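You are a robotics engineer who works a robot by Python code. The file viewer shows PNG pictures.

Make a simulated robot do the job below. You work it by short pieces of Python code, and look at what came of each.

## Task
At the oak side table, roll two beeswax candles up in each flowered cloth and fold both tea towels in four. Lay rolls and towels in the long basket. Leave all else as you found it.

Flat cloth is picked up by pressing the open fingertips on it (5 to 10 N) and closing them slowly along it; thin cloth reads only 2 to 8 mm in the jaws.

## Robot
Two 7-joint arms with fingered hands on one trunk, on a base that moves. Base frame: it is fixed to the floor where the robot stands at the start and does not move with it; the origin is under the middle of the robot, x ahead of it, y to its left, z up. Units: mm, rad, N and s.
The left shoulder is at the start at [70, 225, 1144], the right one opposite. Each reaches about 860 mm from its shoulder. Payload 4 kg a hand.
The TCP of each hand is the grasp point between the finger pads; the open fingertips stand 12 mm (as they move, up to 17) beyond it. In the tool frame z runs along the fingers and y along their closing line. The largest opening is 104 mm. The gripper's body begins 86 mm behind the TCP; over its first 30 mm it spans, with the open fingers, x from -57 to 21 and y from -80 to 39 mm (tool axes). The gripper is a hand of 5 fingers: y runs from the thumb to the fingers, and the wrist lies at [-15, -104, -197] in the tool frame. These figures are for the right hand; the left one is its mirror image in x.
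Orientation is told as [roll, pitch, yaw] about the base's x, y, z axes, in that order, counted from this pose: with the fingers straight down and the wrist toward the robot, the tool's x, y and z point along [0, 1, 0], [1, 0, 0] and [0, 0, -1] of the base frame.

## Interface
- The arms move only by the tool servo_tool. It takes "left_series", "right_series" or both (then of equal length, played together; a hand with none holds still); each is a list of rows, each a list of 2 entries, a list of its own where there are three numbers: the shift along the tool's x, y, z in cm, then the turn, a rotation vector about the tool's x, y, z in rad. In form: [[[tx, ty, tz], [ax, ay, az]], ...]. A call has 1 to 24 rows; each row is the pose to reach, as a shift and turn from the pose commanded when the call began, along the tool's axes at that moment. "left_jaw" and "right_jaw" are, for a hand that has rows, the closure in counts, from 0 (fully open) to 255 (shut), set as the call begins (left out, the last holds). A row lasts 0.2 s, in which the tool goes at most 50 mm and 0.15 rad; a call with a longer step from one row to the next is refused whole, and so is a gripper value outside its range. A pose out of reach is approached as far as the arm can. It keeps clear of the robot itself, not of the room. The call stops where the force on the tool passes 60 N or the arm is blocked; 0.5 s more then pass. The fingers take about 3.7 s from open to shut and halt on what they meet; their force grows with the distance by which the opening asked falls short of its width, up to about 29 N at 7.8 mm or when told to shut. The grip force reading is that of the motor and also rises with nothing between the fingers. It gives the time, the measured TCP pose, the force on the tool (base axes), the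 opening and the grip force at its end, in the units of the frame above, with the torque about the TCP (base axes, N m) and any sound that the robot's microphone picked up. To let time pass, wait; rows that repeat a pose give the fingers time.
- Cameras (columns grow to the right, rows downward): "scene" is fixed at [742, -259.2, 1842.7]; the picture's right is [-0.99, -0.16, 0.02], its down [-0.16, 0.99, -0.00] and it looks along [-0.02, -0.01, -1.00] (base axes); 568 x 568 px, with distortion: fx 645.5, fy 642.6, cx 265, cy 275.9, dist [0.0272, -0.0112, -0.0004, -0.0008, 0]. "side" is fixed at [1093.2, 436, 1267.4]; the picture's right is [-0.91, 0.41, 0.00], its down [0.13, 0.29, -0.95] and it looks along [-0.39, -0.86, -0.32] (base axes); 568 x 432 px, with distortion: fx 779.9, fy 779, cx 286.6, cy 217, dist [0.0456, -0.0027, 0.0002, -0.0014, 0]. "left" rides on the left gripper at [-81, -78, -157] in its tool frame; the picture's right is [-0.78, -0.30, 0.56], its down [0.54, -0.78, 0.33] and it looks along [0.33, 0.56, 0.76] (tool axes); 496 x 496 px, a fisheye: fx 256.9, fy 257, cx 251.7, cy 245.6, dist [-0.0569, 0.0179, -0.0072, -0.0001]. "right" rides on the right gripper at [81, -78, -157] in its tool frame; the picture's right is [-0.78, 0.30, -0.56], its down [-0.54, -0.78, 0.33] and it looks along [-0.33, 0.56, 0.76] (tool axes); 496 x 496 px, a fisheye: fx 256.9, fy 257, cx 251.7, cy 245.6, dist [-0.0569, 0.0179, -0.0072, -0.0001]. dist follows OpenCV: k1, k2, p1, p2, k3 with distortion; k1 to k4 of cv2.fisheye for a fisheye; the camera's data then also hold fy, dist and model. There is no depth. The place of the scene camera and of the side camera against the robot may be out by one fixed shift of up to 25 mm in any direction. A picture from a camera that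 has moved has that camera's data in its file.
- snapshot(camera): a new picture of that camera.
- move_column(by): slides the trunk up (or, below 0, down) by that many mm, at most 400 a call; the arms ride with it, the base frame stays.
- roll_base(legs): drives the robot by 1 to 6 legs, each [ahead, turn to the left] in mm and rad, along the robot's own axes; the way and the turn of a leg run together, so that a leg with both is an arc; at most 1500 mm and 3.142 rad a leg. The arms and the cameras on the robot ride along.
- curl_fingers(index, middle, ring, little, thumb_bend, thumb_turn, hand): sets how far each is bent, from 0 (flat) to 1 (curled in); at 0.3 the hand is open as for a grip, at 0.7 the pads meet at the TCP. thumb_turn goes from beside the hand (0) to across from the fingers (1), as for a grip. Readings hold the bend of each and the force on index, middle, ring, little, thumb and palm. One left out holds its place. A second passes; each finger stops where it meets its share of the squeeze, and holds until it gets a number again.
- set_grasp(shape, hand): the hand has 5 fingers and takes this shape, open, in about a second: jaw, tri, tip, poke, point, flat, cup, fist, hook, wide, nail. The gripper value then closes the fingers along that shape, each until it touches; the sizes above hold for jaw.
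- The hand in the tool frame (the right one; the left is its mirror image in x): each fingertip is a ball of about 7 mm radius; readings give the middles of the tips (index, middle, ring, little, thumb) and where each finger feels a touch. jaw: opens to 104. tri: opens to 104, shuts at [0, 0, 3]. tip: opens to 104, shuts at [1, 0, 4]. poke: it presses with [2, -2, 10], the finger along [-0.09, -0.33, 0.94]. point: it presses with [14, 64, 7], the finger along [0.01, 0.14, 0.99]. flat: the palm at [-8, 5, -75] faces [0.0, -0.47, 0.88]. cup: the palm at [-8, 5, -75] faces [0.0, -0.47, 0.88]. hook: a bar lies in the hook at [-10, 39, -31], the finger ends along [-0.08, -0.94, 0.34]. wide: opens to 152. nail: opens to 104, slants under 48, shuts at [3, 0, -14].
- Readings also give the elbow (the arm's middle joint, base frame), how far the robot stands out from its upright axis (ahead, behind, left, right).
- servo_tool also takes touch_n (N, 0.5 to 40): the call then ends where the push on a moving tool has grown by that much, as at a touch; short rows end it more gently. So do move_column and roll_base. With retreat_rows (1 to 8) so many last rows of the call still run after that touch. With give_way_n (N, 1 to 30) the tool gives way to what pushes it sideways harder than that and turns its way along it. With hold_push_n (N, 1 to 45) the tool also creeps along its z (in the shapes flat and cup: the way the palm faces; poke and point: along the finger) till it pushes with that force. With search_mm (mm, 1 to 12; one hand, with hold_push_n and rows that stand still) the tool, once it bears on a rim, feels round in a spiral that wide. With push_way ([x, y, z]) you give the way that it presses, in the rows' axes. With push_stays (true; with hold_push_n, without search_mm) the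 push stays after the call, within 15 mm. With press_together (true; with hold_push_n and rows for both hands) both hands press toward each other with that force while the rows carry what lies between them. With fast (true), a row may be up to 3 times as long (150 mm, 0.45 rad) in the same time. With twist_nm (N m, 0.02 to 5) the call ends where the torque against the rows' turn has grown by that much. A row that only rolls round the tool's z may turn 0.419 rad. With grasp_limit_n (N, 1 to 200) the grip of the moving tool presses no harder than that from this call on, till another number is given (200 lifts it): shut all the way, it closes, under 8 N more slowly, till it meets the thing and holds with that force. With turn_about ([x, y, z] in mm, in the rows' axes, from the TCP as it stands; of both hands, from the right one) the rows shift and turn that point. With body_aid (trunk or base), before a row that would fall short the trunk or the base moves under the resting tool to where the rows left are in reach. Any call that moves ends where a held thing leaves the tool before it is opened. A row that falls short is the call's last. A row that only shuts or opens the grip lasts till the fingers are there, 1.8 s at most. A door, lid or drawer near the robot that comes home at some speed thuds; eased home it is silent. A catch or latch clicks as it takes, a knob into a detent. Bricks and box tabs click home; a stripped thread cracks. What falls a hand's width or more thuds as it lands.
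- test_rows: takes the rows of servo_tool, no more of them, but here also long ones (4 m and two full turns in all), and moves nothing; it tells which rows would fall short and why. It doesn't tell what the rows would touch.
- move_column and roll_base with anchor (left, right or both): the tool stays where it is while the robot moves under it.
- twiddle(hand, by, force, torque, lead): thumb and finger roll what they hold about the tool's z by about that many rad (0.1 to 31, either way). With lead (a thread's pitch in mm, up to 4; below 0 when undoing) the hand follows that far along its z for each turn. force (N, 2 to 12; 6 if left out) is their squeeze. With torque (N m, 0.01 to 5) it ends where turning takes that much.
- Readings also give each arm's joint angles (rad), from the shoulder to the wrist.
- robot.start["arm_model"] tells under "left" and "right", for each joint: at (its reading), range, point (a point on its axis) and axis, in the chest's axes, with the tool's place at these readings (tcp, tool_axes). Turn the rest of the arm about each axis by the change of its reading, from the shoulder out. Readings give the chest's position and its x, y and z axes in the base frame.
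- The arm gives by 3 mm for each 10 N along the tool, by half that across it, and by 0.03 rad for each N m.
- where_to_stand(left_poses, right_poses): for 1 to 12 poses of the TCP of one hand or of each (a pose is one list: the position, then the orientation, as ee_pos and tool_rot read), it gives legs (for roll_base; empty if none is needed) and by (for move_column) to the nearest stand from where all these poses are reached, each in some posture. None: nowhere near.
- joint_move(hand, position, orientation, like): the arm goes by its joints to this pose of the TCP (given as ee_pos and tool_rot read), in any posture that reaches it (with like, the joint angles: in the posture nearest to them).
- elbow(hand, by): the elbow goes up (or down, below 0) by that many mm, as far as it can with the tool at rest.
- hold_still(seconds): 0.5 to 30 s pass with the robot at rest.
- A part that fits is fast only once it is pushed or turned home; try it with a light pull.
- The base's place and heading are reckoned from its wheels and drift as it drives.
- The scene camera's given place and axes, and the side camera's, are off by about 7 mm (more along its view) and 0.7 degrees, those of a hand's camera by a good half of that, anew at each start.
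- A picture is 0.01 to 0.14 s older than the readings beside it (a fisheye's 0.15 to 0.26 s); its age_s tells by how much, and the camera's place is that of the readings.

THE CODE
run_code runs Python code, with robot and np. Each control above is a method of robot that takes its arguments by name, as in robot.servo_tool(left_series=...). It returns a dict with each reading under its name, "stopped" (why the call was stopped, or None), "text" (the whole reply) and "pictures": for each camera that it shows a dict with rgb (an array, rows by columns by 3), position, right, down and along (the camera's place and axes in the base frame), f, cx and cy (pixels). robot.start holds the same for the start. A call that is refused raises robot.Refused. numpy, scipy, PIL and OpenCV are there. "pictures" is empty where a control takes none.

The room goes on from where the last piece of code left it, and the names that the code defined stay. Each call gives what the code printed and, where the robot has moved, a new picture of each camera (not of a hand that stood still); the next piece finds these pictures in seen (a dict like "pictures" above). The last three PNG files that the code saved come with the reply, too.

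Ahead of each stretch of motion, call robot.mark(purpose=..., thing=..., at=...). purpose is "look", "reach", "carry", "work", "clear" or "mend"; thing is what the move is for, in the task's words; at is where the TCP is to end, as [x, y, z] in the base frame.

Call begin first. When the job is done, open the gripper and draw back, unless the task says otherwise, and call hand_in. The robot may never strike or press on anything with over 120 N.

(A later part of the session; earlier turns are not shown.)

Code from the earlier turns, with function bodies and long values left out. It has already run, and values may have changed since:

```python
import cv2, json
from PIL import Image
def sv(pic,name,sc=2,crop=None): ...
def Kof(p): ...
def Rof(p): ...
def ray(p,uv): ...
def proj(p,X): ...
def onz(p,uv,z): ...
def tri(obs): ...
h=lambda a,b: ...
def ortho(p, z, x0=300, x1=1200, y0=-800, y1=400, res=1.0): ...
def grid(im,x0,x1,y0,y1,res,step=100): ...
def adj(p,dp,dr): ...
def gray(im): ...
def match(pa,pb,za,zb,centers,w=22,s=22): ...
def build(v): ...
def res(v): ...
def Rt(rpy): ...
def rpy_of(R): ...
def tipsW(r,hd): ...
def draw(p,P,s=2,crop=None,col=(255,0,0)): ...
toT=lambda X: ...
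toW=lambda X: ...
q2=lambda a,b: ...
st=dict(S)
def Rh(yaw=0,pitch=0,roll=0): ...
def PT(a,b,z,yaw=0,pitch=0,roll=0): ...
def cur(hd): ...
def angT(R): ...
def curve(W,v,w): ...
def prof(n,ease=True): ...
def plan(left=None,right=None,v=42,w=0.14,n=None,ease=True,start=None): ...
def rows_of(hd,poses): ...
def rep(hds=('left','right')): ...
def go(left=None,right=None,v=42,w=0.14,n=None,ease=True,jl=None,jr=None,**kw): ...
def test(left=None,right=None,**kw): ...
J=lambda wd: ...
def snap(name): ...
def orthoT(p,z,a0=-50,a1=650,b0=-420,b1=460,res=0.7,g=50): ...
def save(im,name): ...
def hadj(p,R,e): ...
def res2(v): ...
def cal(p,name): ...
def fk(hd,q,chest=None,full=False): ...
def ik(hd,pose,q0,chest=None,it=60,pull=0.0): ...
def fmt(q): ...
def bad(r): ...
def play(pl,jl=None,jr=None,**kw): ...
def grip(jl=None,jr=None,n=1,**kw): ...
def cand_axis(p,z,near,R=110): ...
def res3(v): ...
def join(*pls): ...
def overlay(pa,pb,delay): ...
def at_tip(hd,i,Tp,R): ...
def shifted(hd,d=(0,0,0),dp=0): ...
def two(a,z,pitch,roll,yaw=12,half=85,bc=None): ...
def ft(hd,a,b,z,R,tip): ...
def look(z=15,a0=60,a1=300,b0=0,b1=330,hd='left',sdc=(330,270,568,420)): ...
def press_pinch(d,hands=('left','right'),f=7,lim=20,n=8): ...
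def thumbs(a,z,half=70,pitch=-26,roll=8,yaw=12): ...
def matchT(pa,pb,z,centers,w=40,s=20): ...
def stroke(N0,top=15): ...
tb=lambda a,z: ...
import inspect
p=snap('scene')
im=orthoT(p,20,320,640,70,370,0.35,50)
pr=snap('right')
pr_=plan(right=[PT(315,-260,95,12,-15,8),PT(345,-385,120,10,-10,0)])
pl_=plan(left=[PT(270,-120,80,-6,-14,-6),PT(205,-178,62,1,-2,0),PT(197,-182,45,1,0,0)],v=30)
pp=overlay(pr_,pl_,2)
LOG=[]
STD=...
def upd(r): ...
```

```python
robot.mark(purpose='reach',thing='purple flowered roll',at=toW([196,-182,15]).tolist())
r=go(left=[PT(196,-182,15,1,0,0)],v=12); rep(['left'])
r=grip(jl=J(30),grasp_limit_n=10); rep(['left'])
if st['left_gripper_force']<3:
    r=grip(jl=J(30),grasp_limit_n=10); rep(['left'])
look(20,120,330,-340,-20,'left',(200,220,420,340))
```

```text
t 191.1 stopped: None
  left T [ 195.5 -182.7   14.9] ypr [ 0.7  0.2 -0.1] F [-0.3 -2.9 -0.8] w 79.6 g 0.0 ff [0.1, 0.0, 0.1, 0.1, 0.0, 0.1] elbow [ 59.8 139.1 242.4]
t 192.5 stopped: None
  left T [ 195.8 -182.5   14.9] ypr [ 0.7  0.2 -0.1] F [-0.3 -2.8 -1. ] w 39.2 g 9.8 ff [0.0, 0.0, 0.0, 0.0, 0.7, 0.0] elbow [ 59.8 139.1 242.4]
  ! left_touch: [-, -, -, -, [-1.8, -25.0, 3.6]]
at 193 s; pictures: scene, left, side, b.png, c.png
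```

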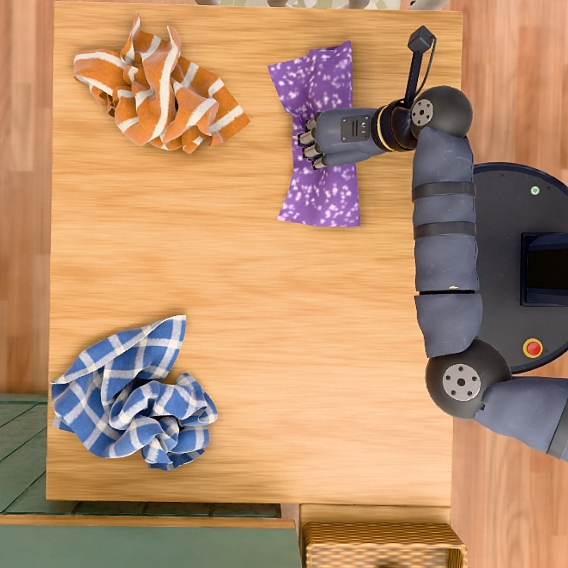

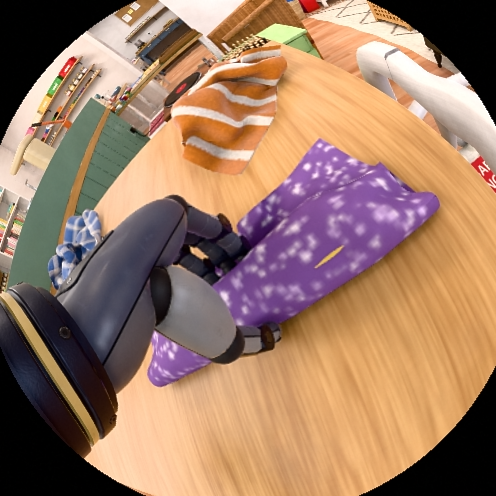

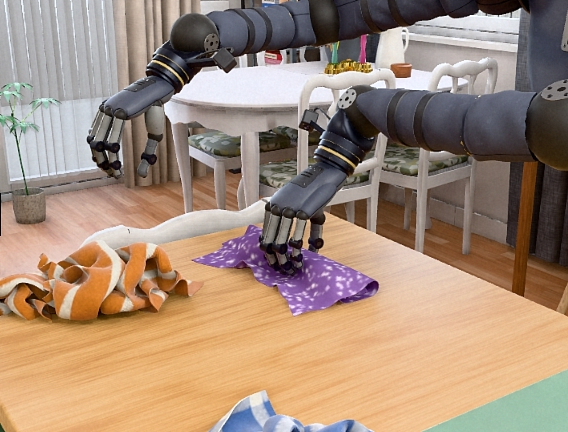

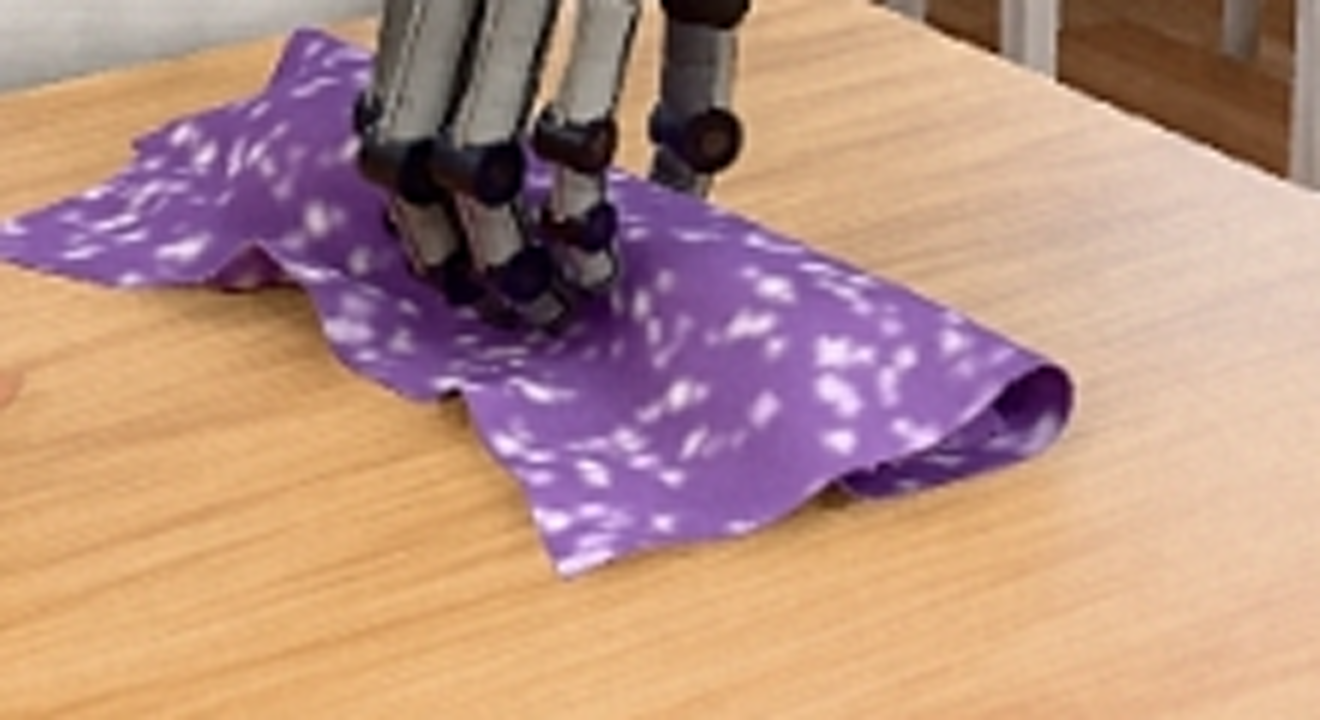

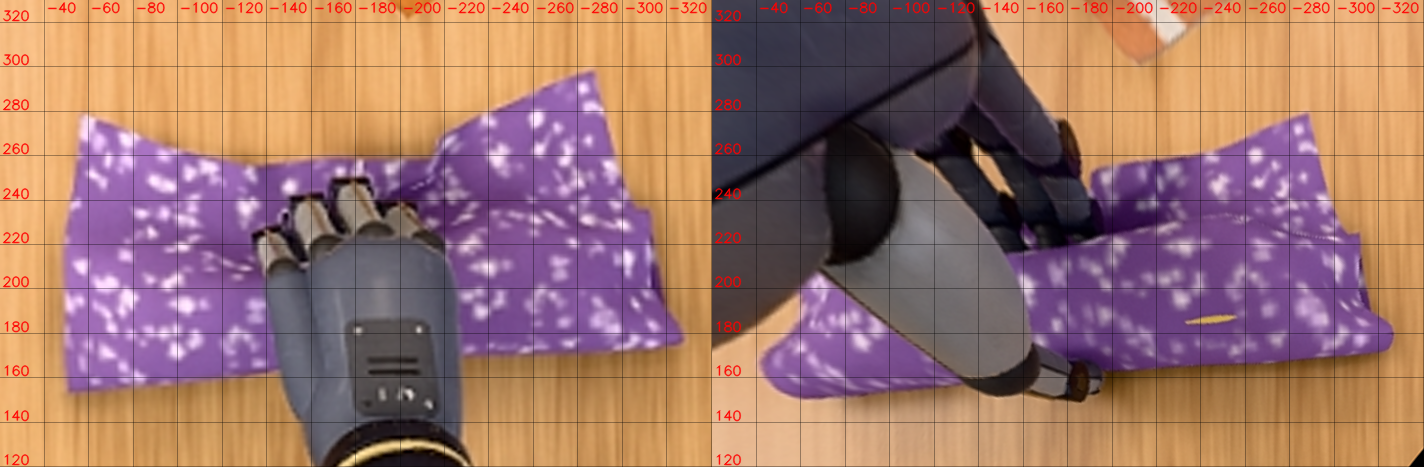

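```python
robot.mark(purpose='carry',thing='purple flowered roll',at=toW([185,-150,100]).tolist())
r=go(left=[PT(196,-182,35,1,0,0),PT(185,-150,100,1,0,0)],v=14); rep(['left'])
sv(snap('side'),'a.png',4,(170,140,440,340)); sv(snap('left'),'b.png',2)
```

```text
t 194.9 stopped: None
  left T [ 185.3 -149.7  100.2] ypr [ 1.2  0.2 -0.1] F [ 1.3 -1.6 -1.2] w 34.6 g 10.1 ff [0.2, 0.0, 0.0, 0.0, 0.9, 0.1] elbow [ 84.6 173.7 281.4]
  ! left_touch: [-, -, -, -, [-1.2, -26.2, 4.1]]
at 195 s; pictures: scene, left, side, a.png, b.png
```

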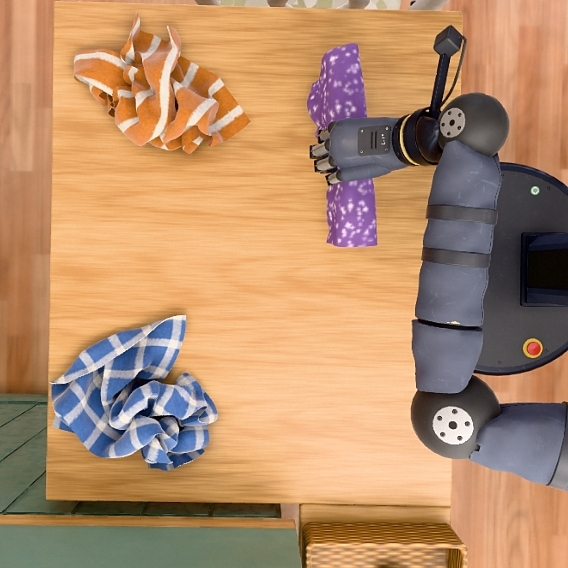

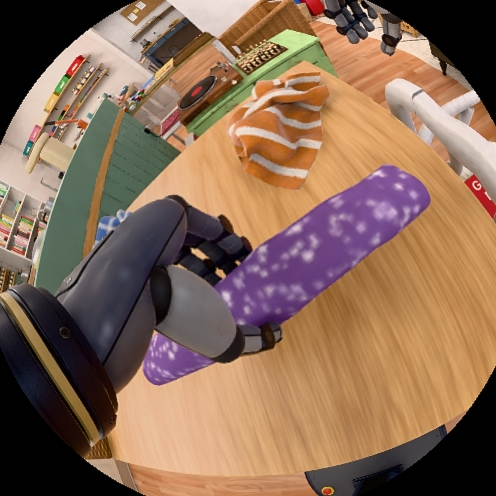

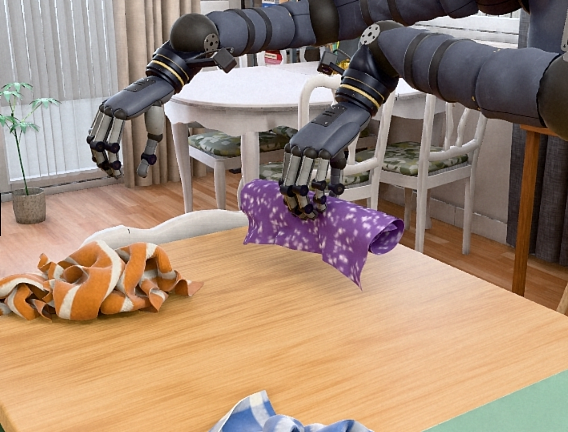

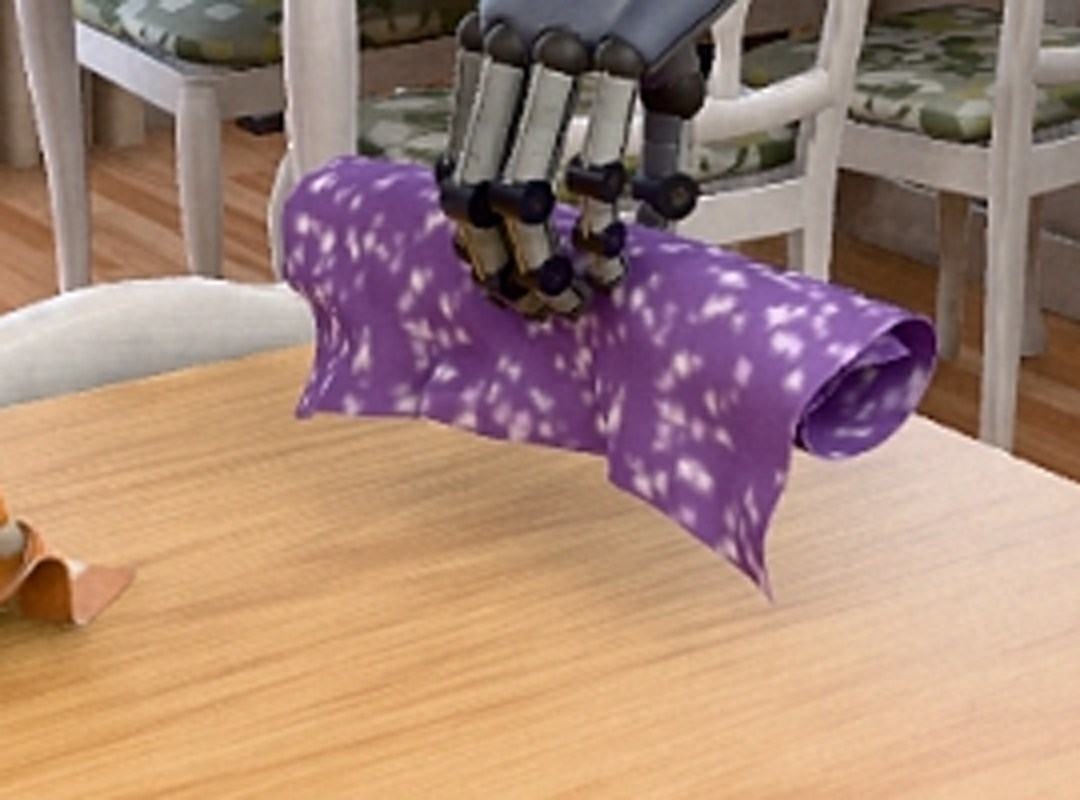

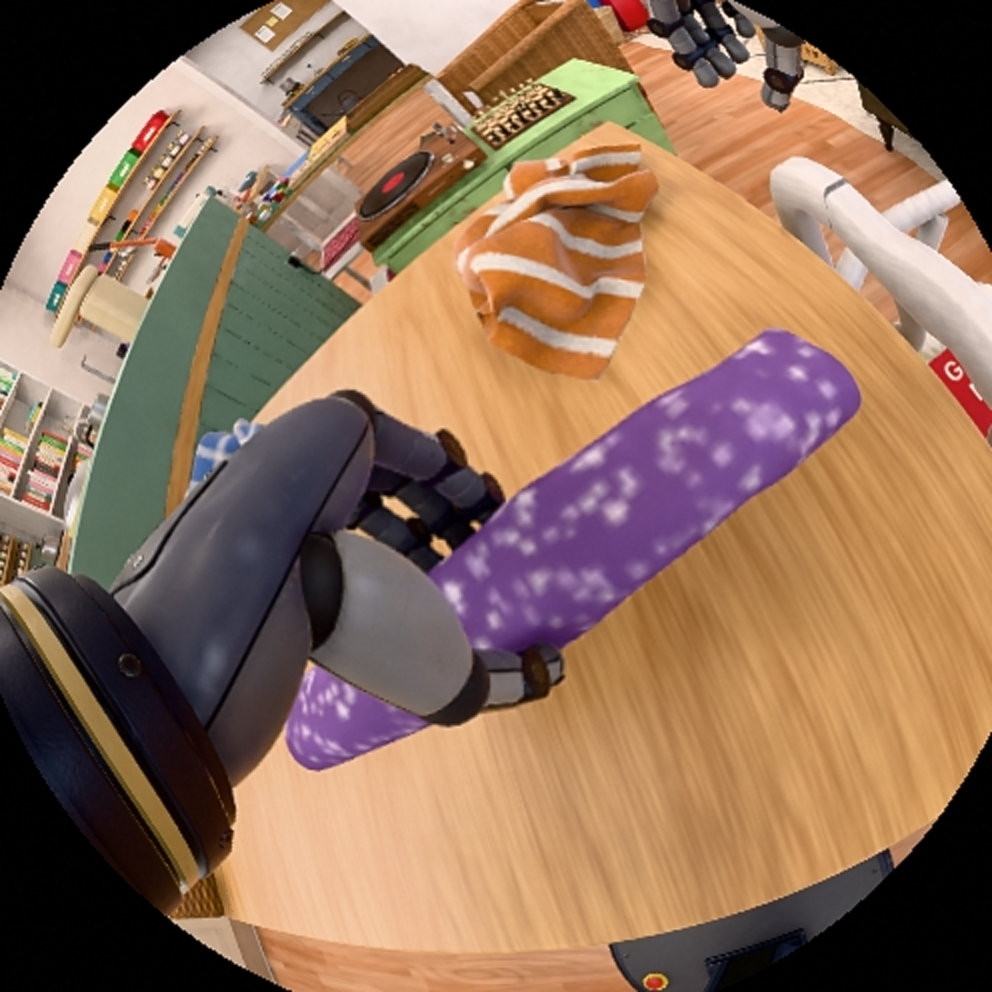

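```python
robot.mark(purpose='carry',thing='purple flowered roll',at=toW([105,607,135]).tolist())
r=go(left=[PT(150,0,160,0,3,0),PT(110,250,172,0,6,0),PT(100,480,172,0,9,0),PT(100,590,160,0,10,0),PT(105,607,135,0,10,0)],v=38); rep(['left'])
pl=snap('left')
sv(pl,'b.png',2)
im=orthoT(pl,20,-30,260,380,840,0.5,20); save(im,'c.png')
```

```text
t 200.6 stopped: None
  left T [104.7 607.1 136.6] ypr [0.1 9.9 0.2] F [-0.2 -1.  -1. ] w 34.6 g 9.7 ff [0.1, 0.1, 0.0, 0.0, 0.8, 0.0] elbow [-263.1  557.5  405.4]
  ! left_touch: [-, -, -, -, [-1.0, -25.0, 3.9]]
at 201 s; pictures: scene, left, side, b.png, c.png
```

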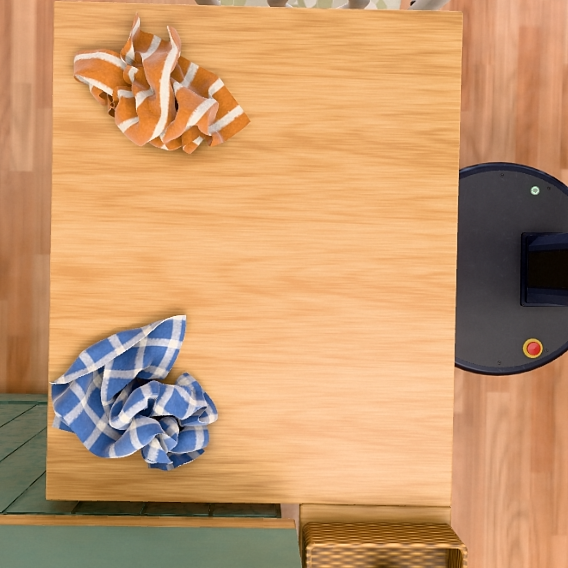

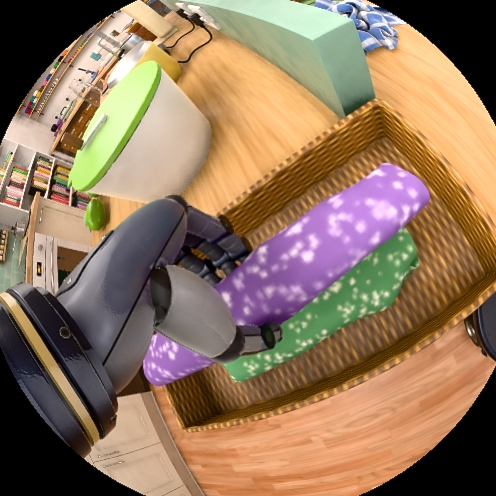

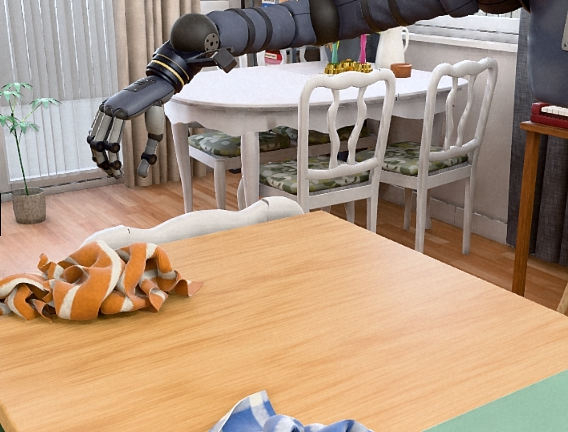

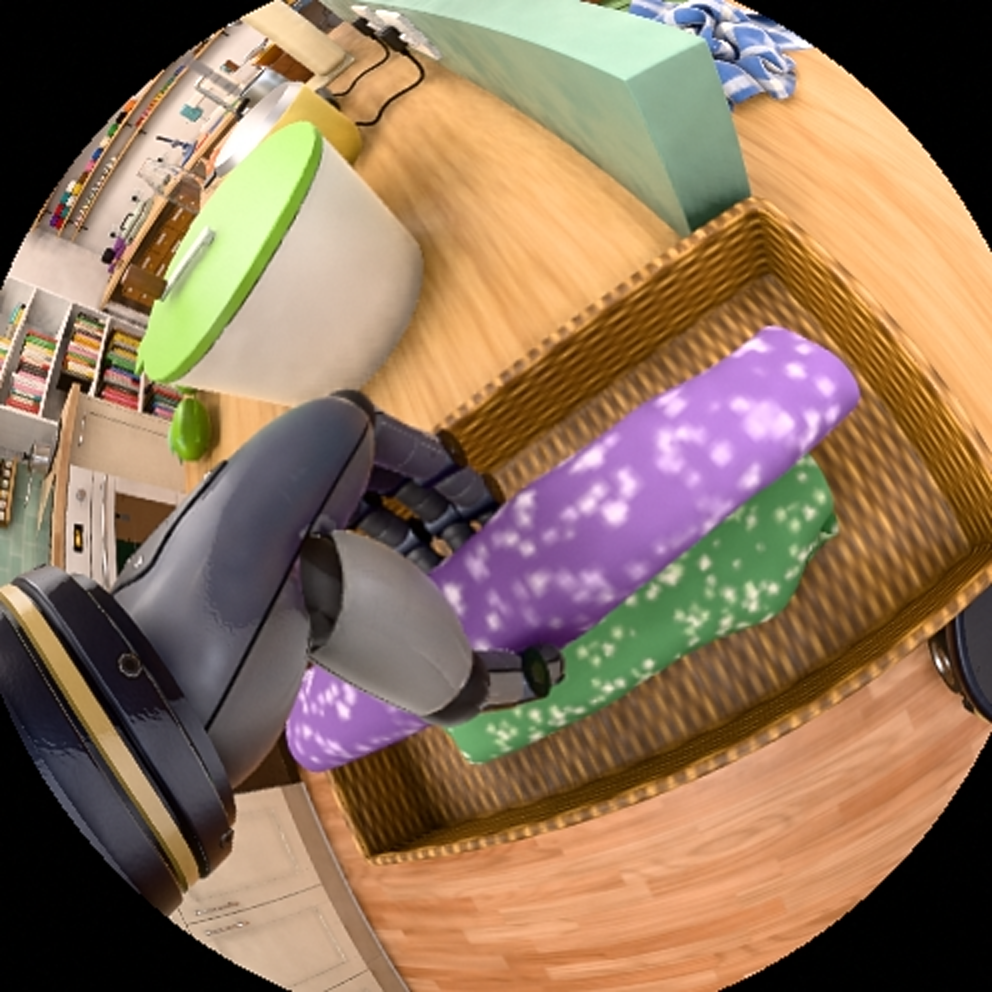

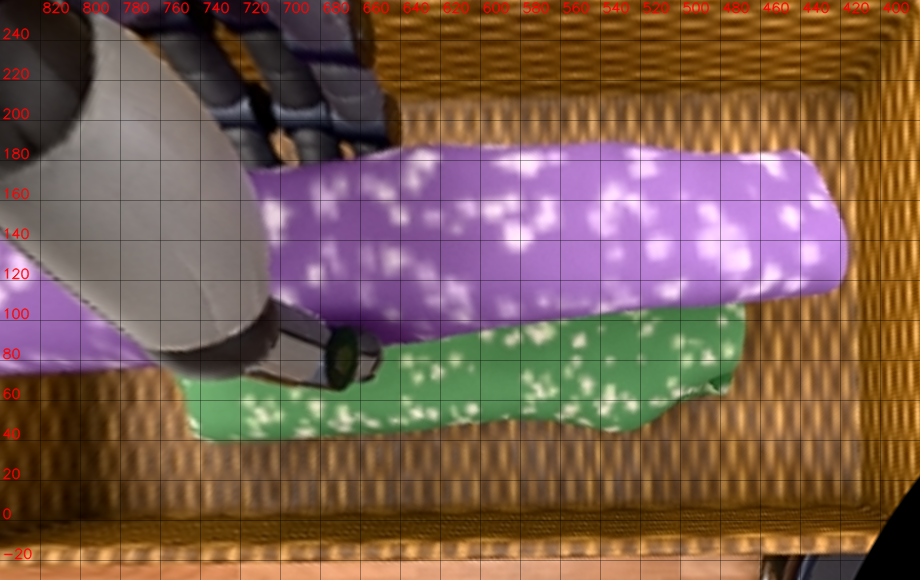

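```python
robot.mark(purpose='carry',thing='purple flowered roll',at=toW([156,607,20]).tolist())
r=go(left=[PT(98,607,75,-3,10,0),PT(103,607,56,-3,10,0),PT(128,607,44,-3,8,0),PT(150,607,33,-3,4,0)],v=18); rep(['left'])
if not bad(r):
    r=go(left=[PT(157,607,18,-3,2,0)],v=6,touch_n=5); rep(['left'])
pl=snap('left')
sv(pl,'b.png',2)
im=orthoT(pl,20,-30,260,380,840,0.5,20); save(im,'c.png')
```

```text
t 202.9 stopped: None
  left T [150.  606.2  33.5] ypr [-3.2  4.   0.1] F [-1.9 -1.8 -2.5] w 34.6 g 9.9 ff [0.1, 0.0, 0.0, 0.1, 0.8, 0.0] elbow [-208.   559.8  380.4]
  ! left_touch: [-, -, -, -, [-2.0, -26.3, 4.4]]
  !! stopped in row 3 (left hand) : the force on the tool changed by as much as was asked; the commanded pose now lies on the row's line, as far along as the tool got
t 204.3 stopped: stopped in row 3 (left hand): the force on the tool changed by as much as was asked; the commanded pose now lies on the row's line, as far along as the tool got
  left T [154.1 607.   23.4] ypr [-3.1  2.6  0.1] F [-2.3 -2.4 -1.2] w 34.6 g 10.0 ff [0.1, 0.1, 0.0, 0.1, 0.9, 0.0] elbow [-203.1  559.   376.4]
  ! left_touch: [-, -, -, -, [-0.6, -25.7, 4.2]]
at 204 s; pictures: scene, left, side, b.png, c.png
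```

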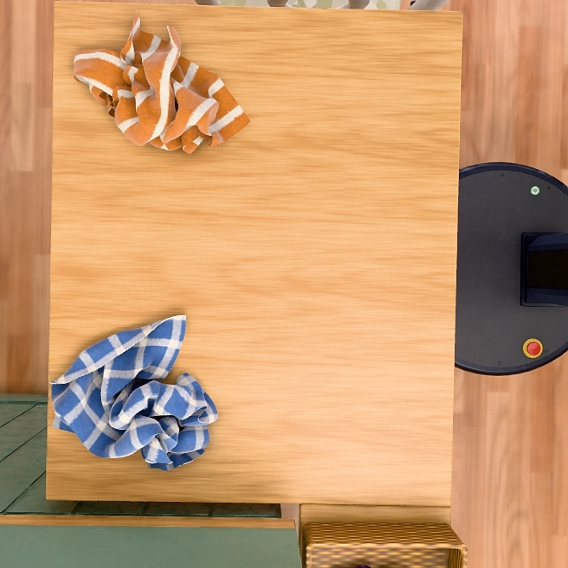

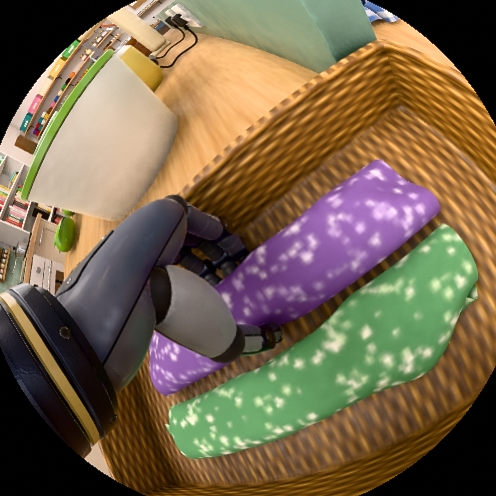

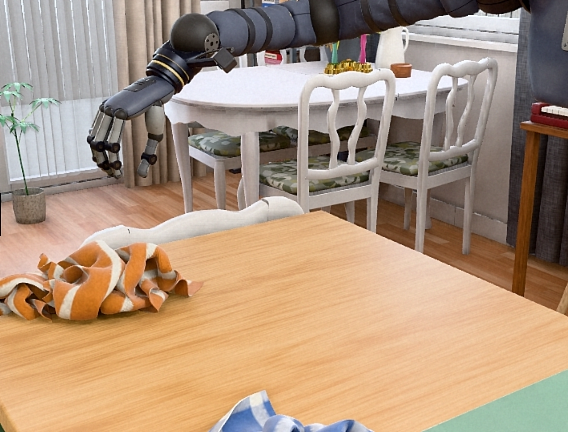

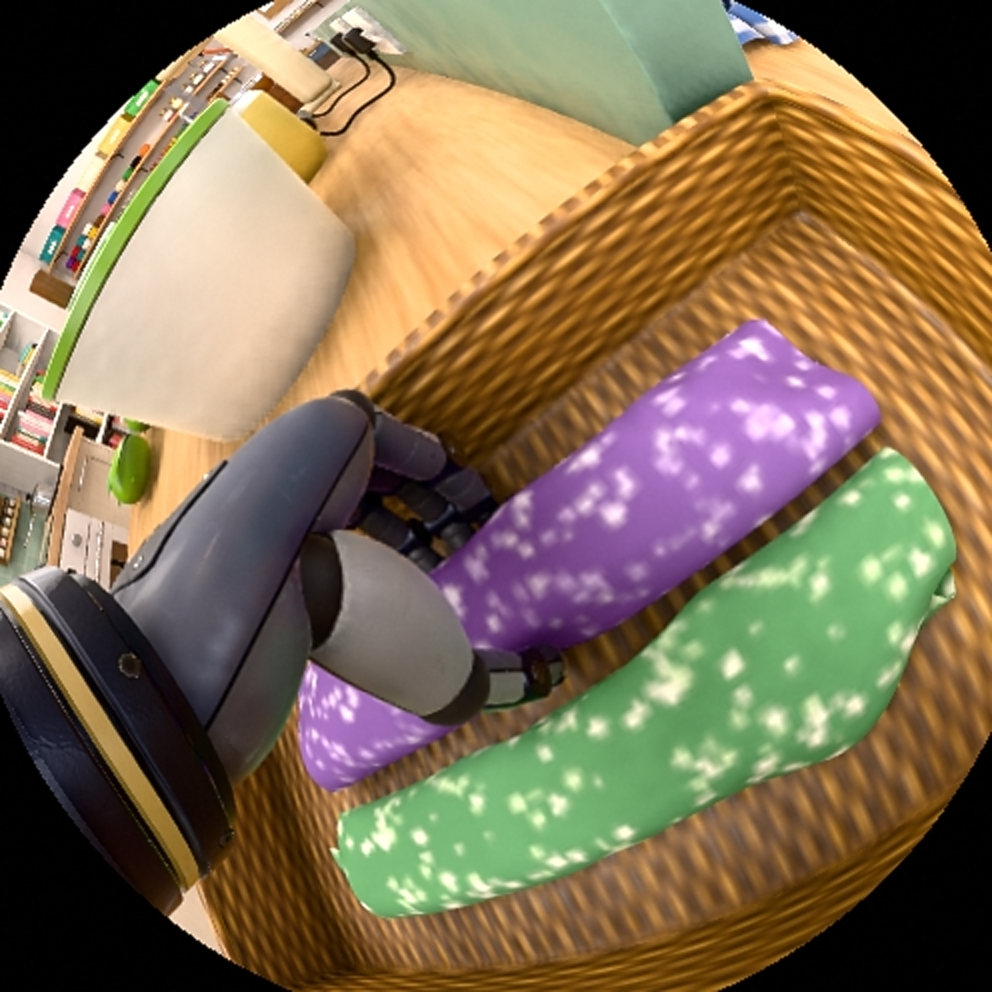

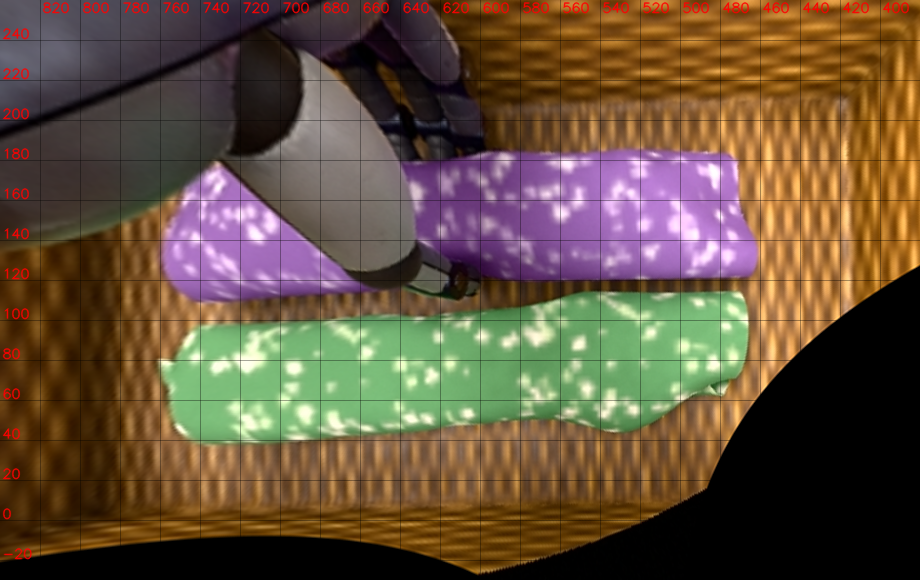

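```python
robot.mark(purpose='clear',thing='purple flowered roll',at=toW([125,560,150]).tolist())
r=grip(jl=J(56),grasp_limit_n=20); rep(['left'])
r=go(left=[PT(153,607,60,-3,2,0),PT(145,600,115,-3,0,0),PT(125,560,150,-3,0,0)],v=26); rep(['left'])
pl=snap('left')
sv(pl,'b.png',2)
im=orthoT(pl,20,-30,260,380,840,0.5,20); save(im,'c.png')
ps=snap('scene'); pr=snap('right'); pd=snap('side')
sv(pr,'a.png',5,(40,110,250,270))
```

```text
t 205.3 stopped: None
  left T [154.2 607.4  22.8] ypr [-3.1  2.7  0.1] F [-2.1 -2.4 -1. ] w 55.5 g 0.1 ff [0.0, 0.2, 0.0, 0.0, 0.0, 0.0] elbow [-203.1  559.   376.4]
t 207.3 stopped: None
  left T [124.4 559.8 150.2] ypr [-2.9 -0.2 -0.2] F [ 0.5 -0.7 -1.8] w 55.5 g 0.0 ff [0.0, 0.1, 0.0, 0.1, 0.0, 0.0] elbow [-281.   553.3  417.4]
at 207 s; pictures: scene, left, side, b.png, c.png, a.png
```

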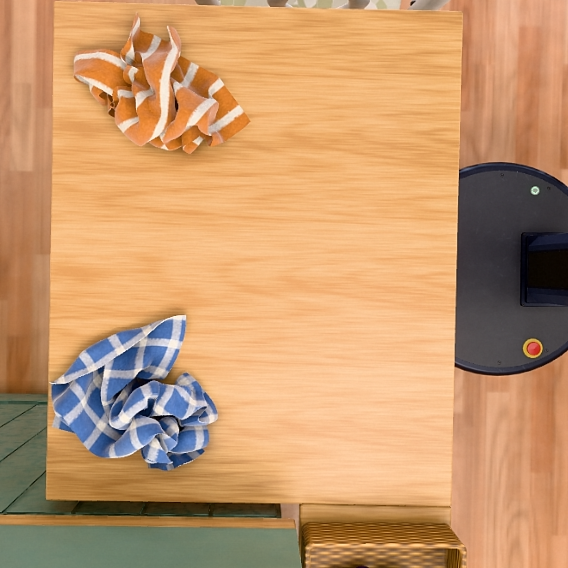

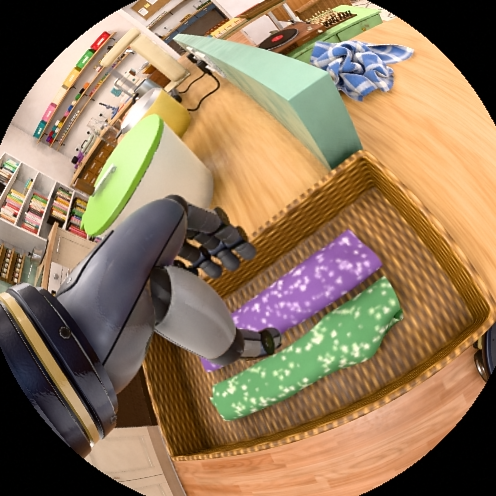

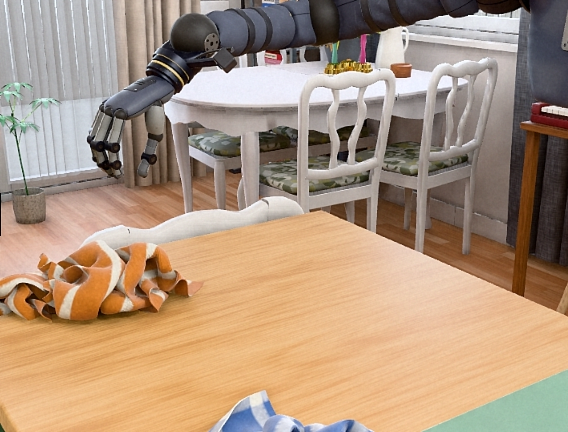

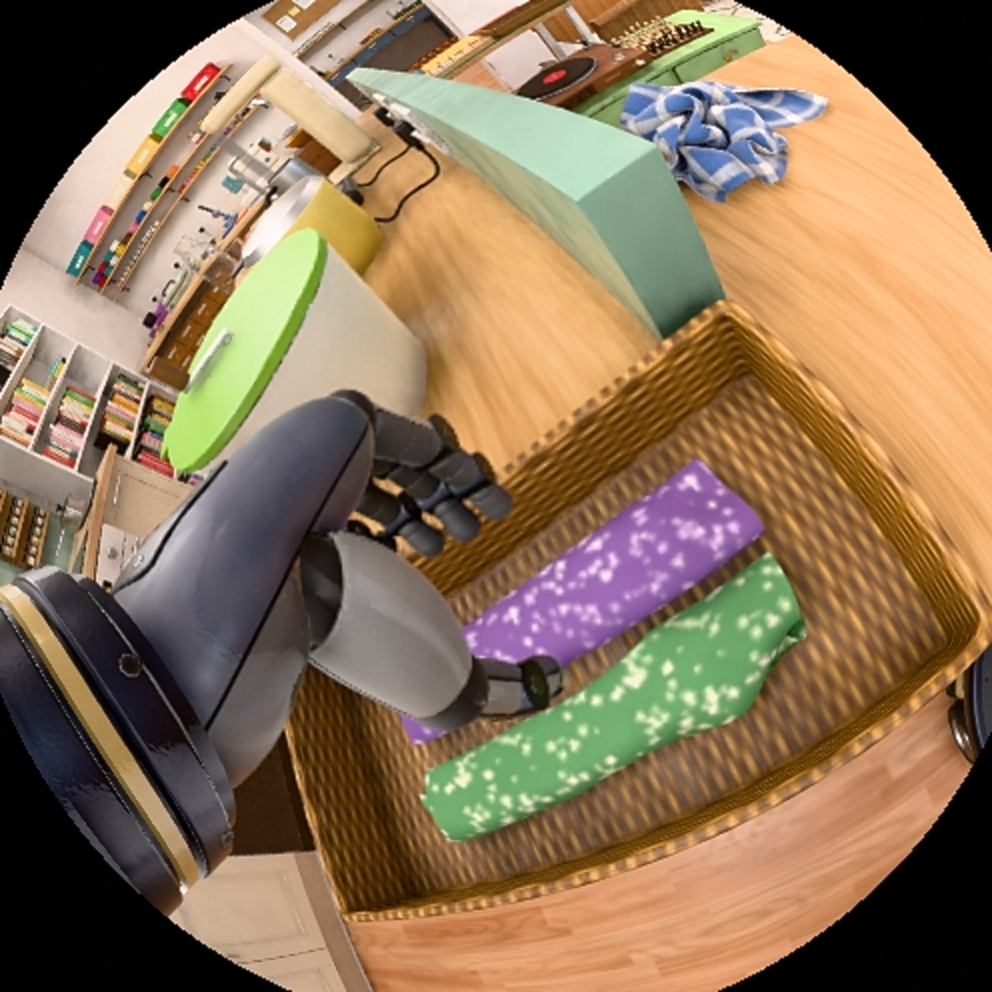

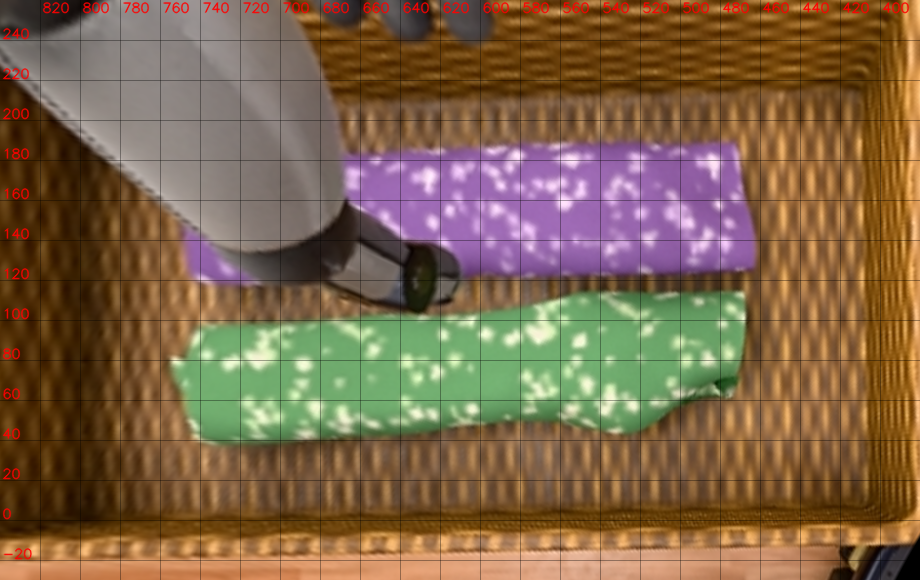

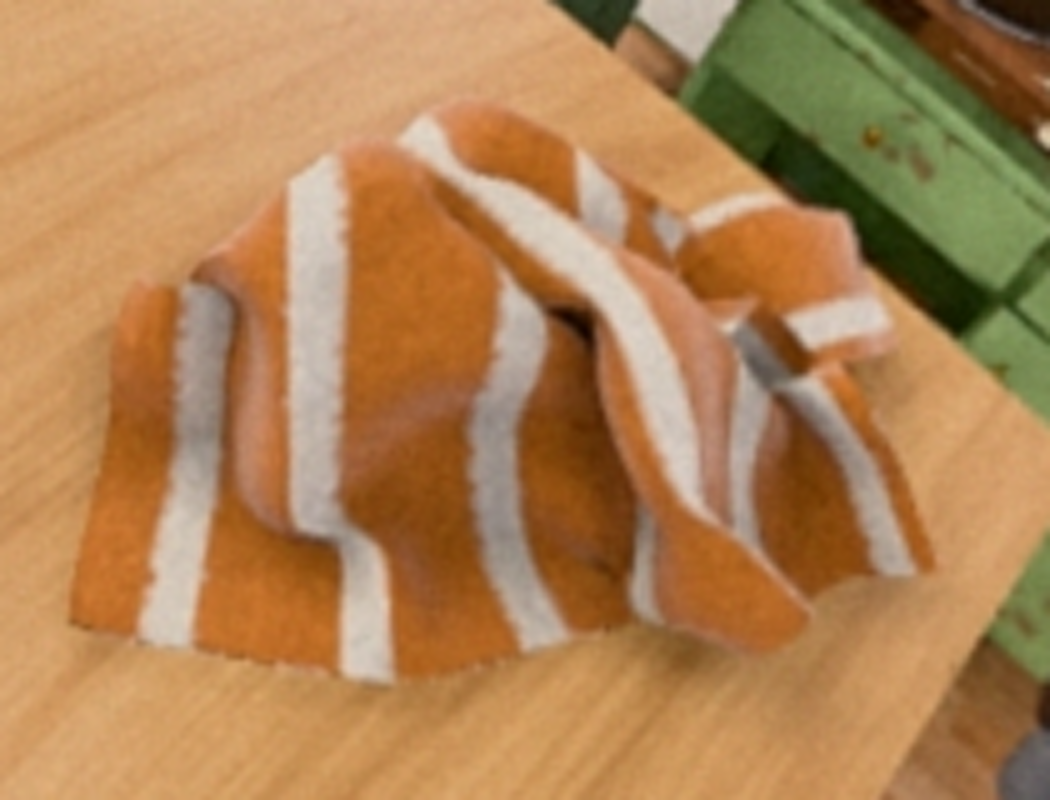

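```python
sv(pd,'b.png',6,(0,220,220,340))
sv(ps,'c.png',6,(60,0,260,165))
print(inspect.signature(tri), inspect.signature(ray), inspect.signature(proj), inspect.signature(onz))
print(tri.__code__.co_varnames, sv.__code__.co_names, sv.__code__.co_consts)
print(toT(pr['position']),toT(pd['position']),toT(ps['position']))
```

```text
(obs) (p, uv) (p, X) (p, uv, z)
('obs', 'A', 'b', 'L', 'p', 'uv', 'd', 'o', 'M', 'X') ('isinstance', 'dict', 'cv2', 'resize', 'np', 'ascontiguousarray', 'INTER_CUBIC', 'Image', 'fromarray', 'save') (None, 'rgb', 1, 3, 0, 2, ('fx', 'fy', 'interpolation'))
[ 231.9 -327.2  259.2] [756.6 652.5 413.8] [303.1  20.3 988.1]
at 207 s; pictures: b.png, c.png
```

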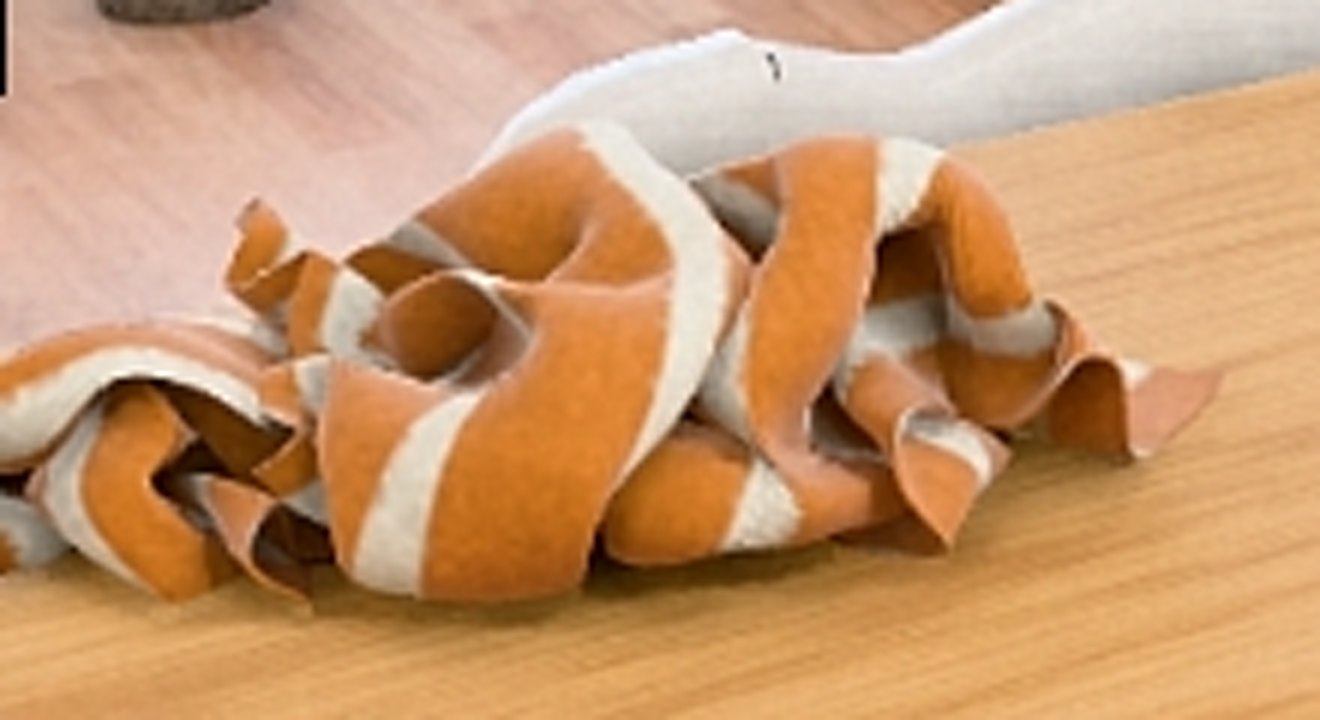

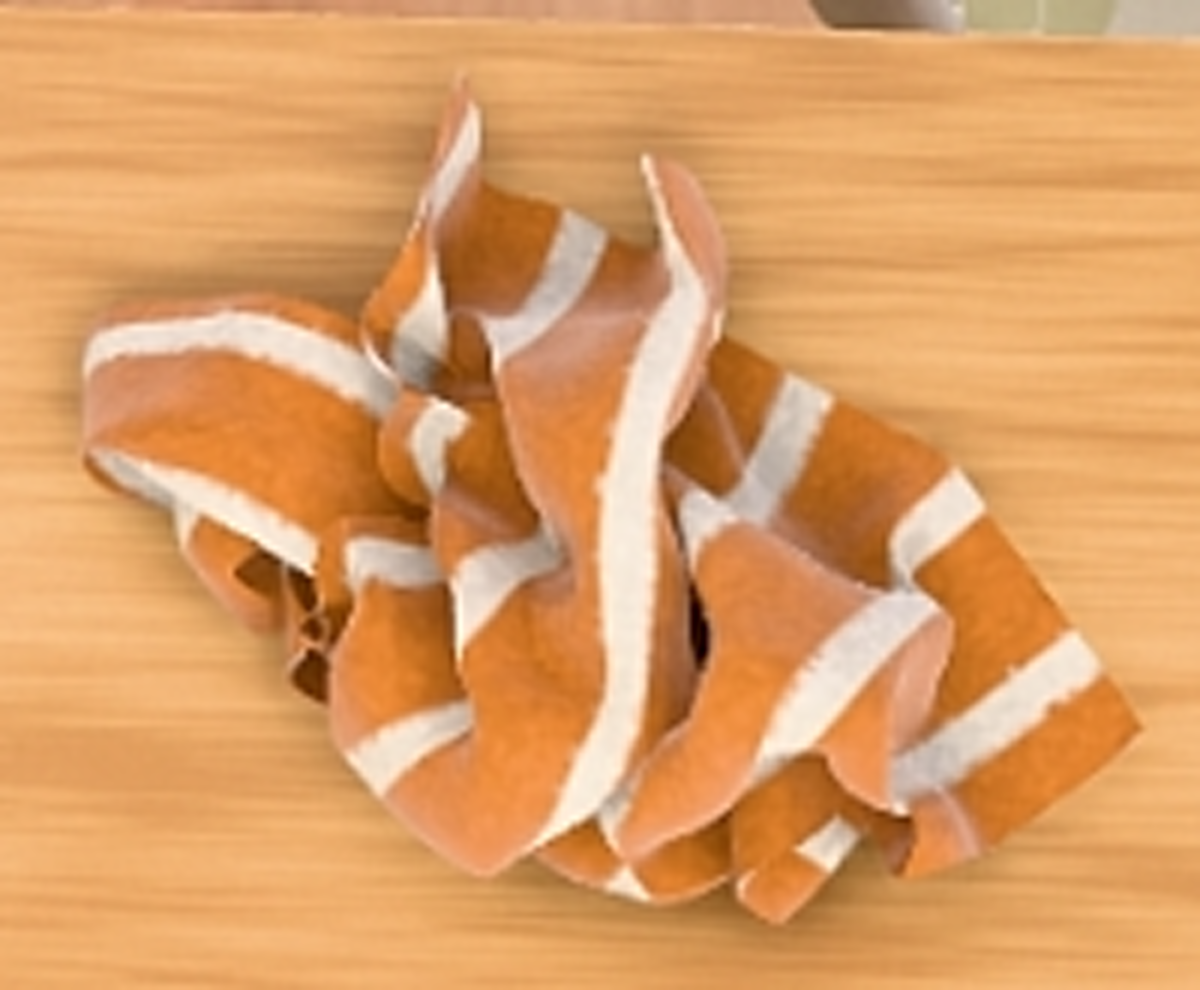

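```python
def px(X,Y,s,c): return (c[0]+(X+.5)/s-.5, c[1]+(Y+.5)/s-.5)
def triT(obs):
    A=np.zeros((3,3)); b=np.zeros(3); L=[]
    for p_,uv in obs:
        d=np.array(ray(p_,uv)).reshape(-1)[-3:]; d=d/np.linalg.norm(d); o=np.array(p_['position'],float)
        M=np.eye(3)-np.outer(d,d); A+=M; b+=M@o; L.append((M,o))
    X=np.linalg.solve(A,b)
    return np.round(toT(X),1), [round(float(np.linalg.norm(M@(X-o))),1) for M,o in L]
print(ray(ps,(100,100)))
R_=lambda X,Y:(pr,px(X,Y,5,(40,110)))
S_=lambda X,Y:(ps,px(X,Y,6,(60,0)))
D_=lambda X,Y:(pd,px(X,Y,6,(0,220)))
for nm,obs in [('C1',[R_(70,625),S_(1143,728),D_(1222,372)]),('C1 s/d',[S_(1143,728),D_(1222,372)]),('s1',[R_(165,645),S_(1088,650)]),('s2',[R_(365,682),S_(970,490)]),('s3',[R_(545,645),S_(812,390)]),
  ('C2',[R_(935,570),S_(463,72),D_(255,198)]),('C2 s/d',[S_(463,72),D_(255,198)]),('s6',[R_(895,575),S_(475,115)]),('kink',[R_(838,365),S_(365,320),D_(228,285)]),('foldtip',[R_(812,612),S_(645,155)]),
  ('sidevalley',[S_(980,855),D_(1135,460)]),('sideridge',[S_(905,875),D_(1095,358)]),('edge low',[R_(850,578),S_(482,185)])]:
    print(nm,*triT(obs))
```

```text
[ 0.3 -0.2 -0.9]
C1 [ 321.8 -207.6    3.5] [0.6, 0.5, 0.6]
C1 s/d [ 322.3 -207.1    4.1] [0.3, 0.3]
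s1 [ 336.3 -226.8    1.6] [0.2, 0.2]
s2 [ 366.9 -266.5    0.3] [0.6, 0.6]
s3 [ 407.8 -290.9    0.5] [0.0, 0.0]
C2 [ 488.6 -354.8   32.6] [2.1, 2.3, 1.3]
C2 s/d [ 489.3 -354.1   34.5] [1.3, 1.3]
s6 [ 490.  -349.    18.5] [1.5, 1.5]
kink [ 512.6 -294.4   39.1] [3.0, 2.0, 1.3]
foldtip [ 446.2 -336.5   31.5] [0.6, 0.6]
sidevalley [ 361.8 -173.     5.6] [0.7, 0.7]
sideridge [ 377.  -160.8   37. ] [1.9, 1.9]
edge low [ 491.4 -339.1    3.5] [0.3, 0.3]
at 207 s; pictures: none, as the robot has not moved
```

```python
print(robot.start['pictures'].keys())
ims=[robot.start['pictures'][k]['rgb'] for k in ['left','right']]
Image.fromarray(cv2.resize(np.hstack(ims),None,fx=1.5,fy=1.5,interpolation=cv2.INTER_CUBIC)).save('a.png')
for k in ['left','right']: print(k,toT(robot.start['pictures'][k]['position']))
for j in robot.start['arm_model']['left']['joints'] if 'joints' in robot.start['arm_model']['left'] else robot.start['arm_model']['left'].items(): print(j)
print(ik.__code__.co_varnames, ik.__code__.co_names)
print(PT(354,-210,15,-5,0,-3))
print(ik('left',PT(354,-210,15,-5,0,-3),st['left_joint angles']))
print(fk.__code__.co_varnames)
```

```text
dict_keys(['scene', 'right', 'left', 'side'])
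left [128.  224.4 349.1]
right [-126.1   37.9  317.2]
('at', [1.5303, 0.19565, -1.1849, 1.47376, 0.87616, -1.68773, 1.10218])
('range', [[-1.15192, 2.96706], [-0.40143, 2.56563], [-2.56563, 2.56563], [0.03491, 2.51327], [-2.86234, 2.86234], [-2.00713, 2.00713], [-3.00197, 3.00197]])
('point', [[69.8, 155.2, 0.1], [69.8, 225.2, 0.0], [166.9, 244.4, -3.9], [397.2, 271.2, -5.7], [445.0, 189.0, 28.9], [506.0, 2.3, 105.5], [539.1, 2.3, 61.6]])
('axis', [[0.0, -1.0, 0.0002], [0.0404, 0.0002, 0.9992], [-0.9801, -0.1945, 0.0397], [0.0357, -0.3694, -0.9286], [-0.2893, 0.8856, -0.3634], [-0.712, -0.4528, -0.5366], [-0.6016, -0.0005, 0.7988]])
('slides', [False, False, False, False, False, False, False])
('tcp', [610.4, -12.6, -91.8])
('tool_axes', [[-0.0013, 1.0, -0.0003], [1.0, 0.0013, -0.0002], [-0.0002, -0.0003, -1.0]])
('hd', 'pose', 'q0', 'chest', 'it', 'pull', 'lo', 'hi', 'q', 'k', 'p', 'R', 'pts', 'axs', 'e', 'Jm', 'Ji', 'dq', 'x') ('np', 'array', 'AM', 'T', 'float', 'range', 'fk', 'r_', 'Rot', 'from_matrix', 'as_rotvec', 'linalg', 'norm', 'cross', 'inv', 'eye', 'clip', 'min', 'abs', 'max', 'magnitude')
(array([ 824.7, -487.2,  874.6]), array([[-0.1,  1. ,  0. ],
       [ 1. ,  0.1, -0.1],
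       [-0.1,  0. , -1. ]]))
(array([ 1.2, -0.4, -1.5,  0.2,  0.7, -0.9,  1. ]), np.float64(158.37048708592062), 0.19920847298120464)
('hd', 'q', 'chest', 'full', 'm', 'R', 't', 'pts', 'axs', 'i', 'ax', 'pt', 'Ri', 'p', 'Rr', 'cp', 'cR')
at 207 s; pictures: a.png
```

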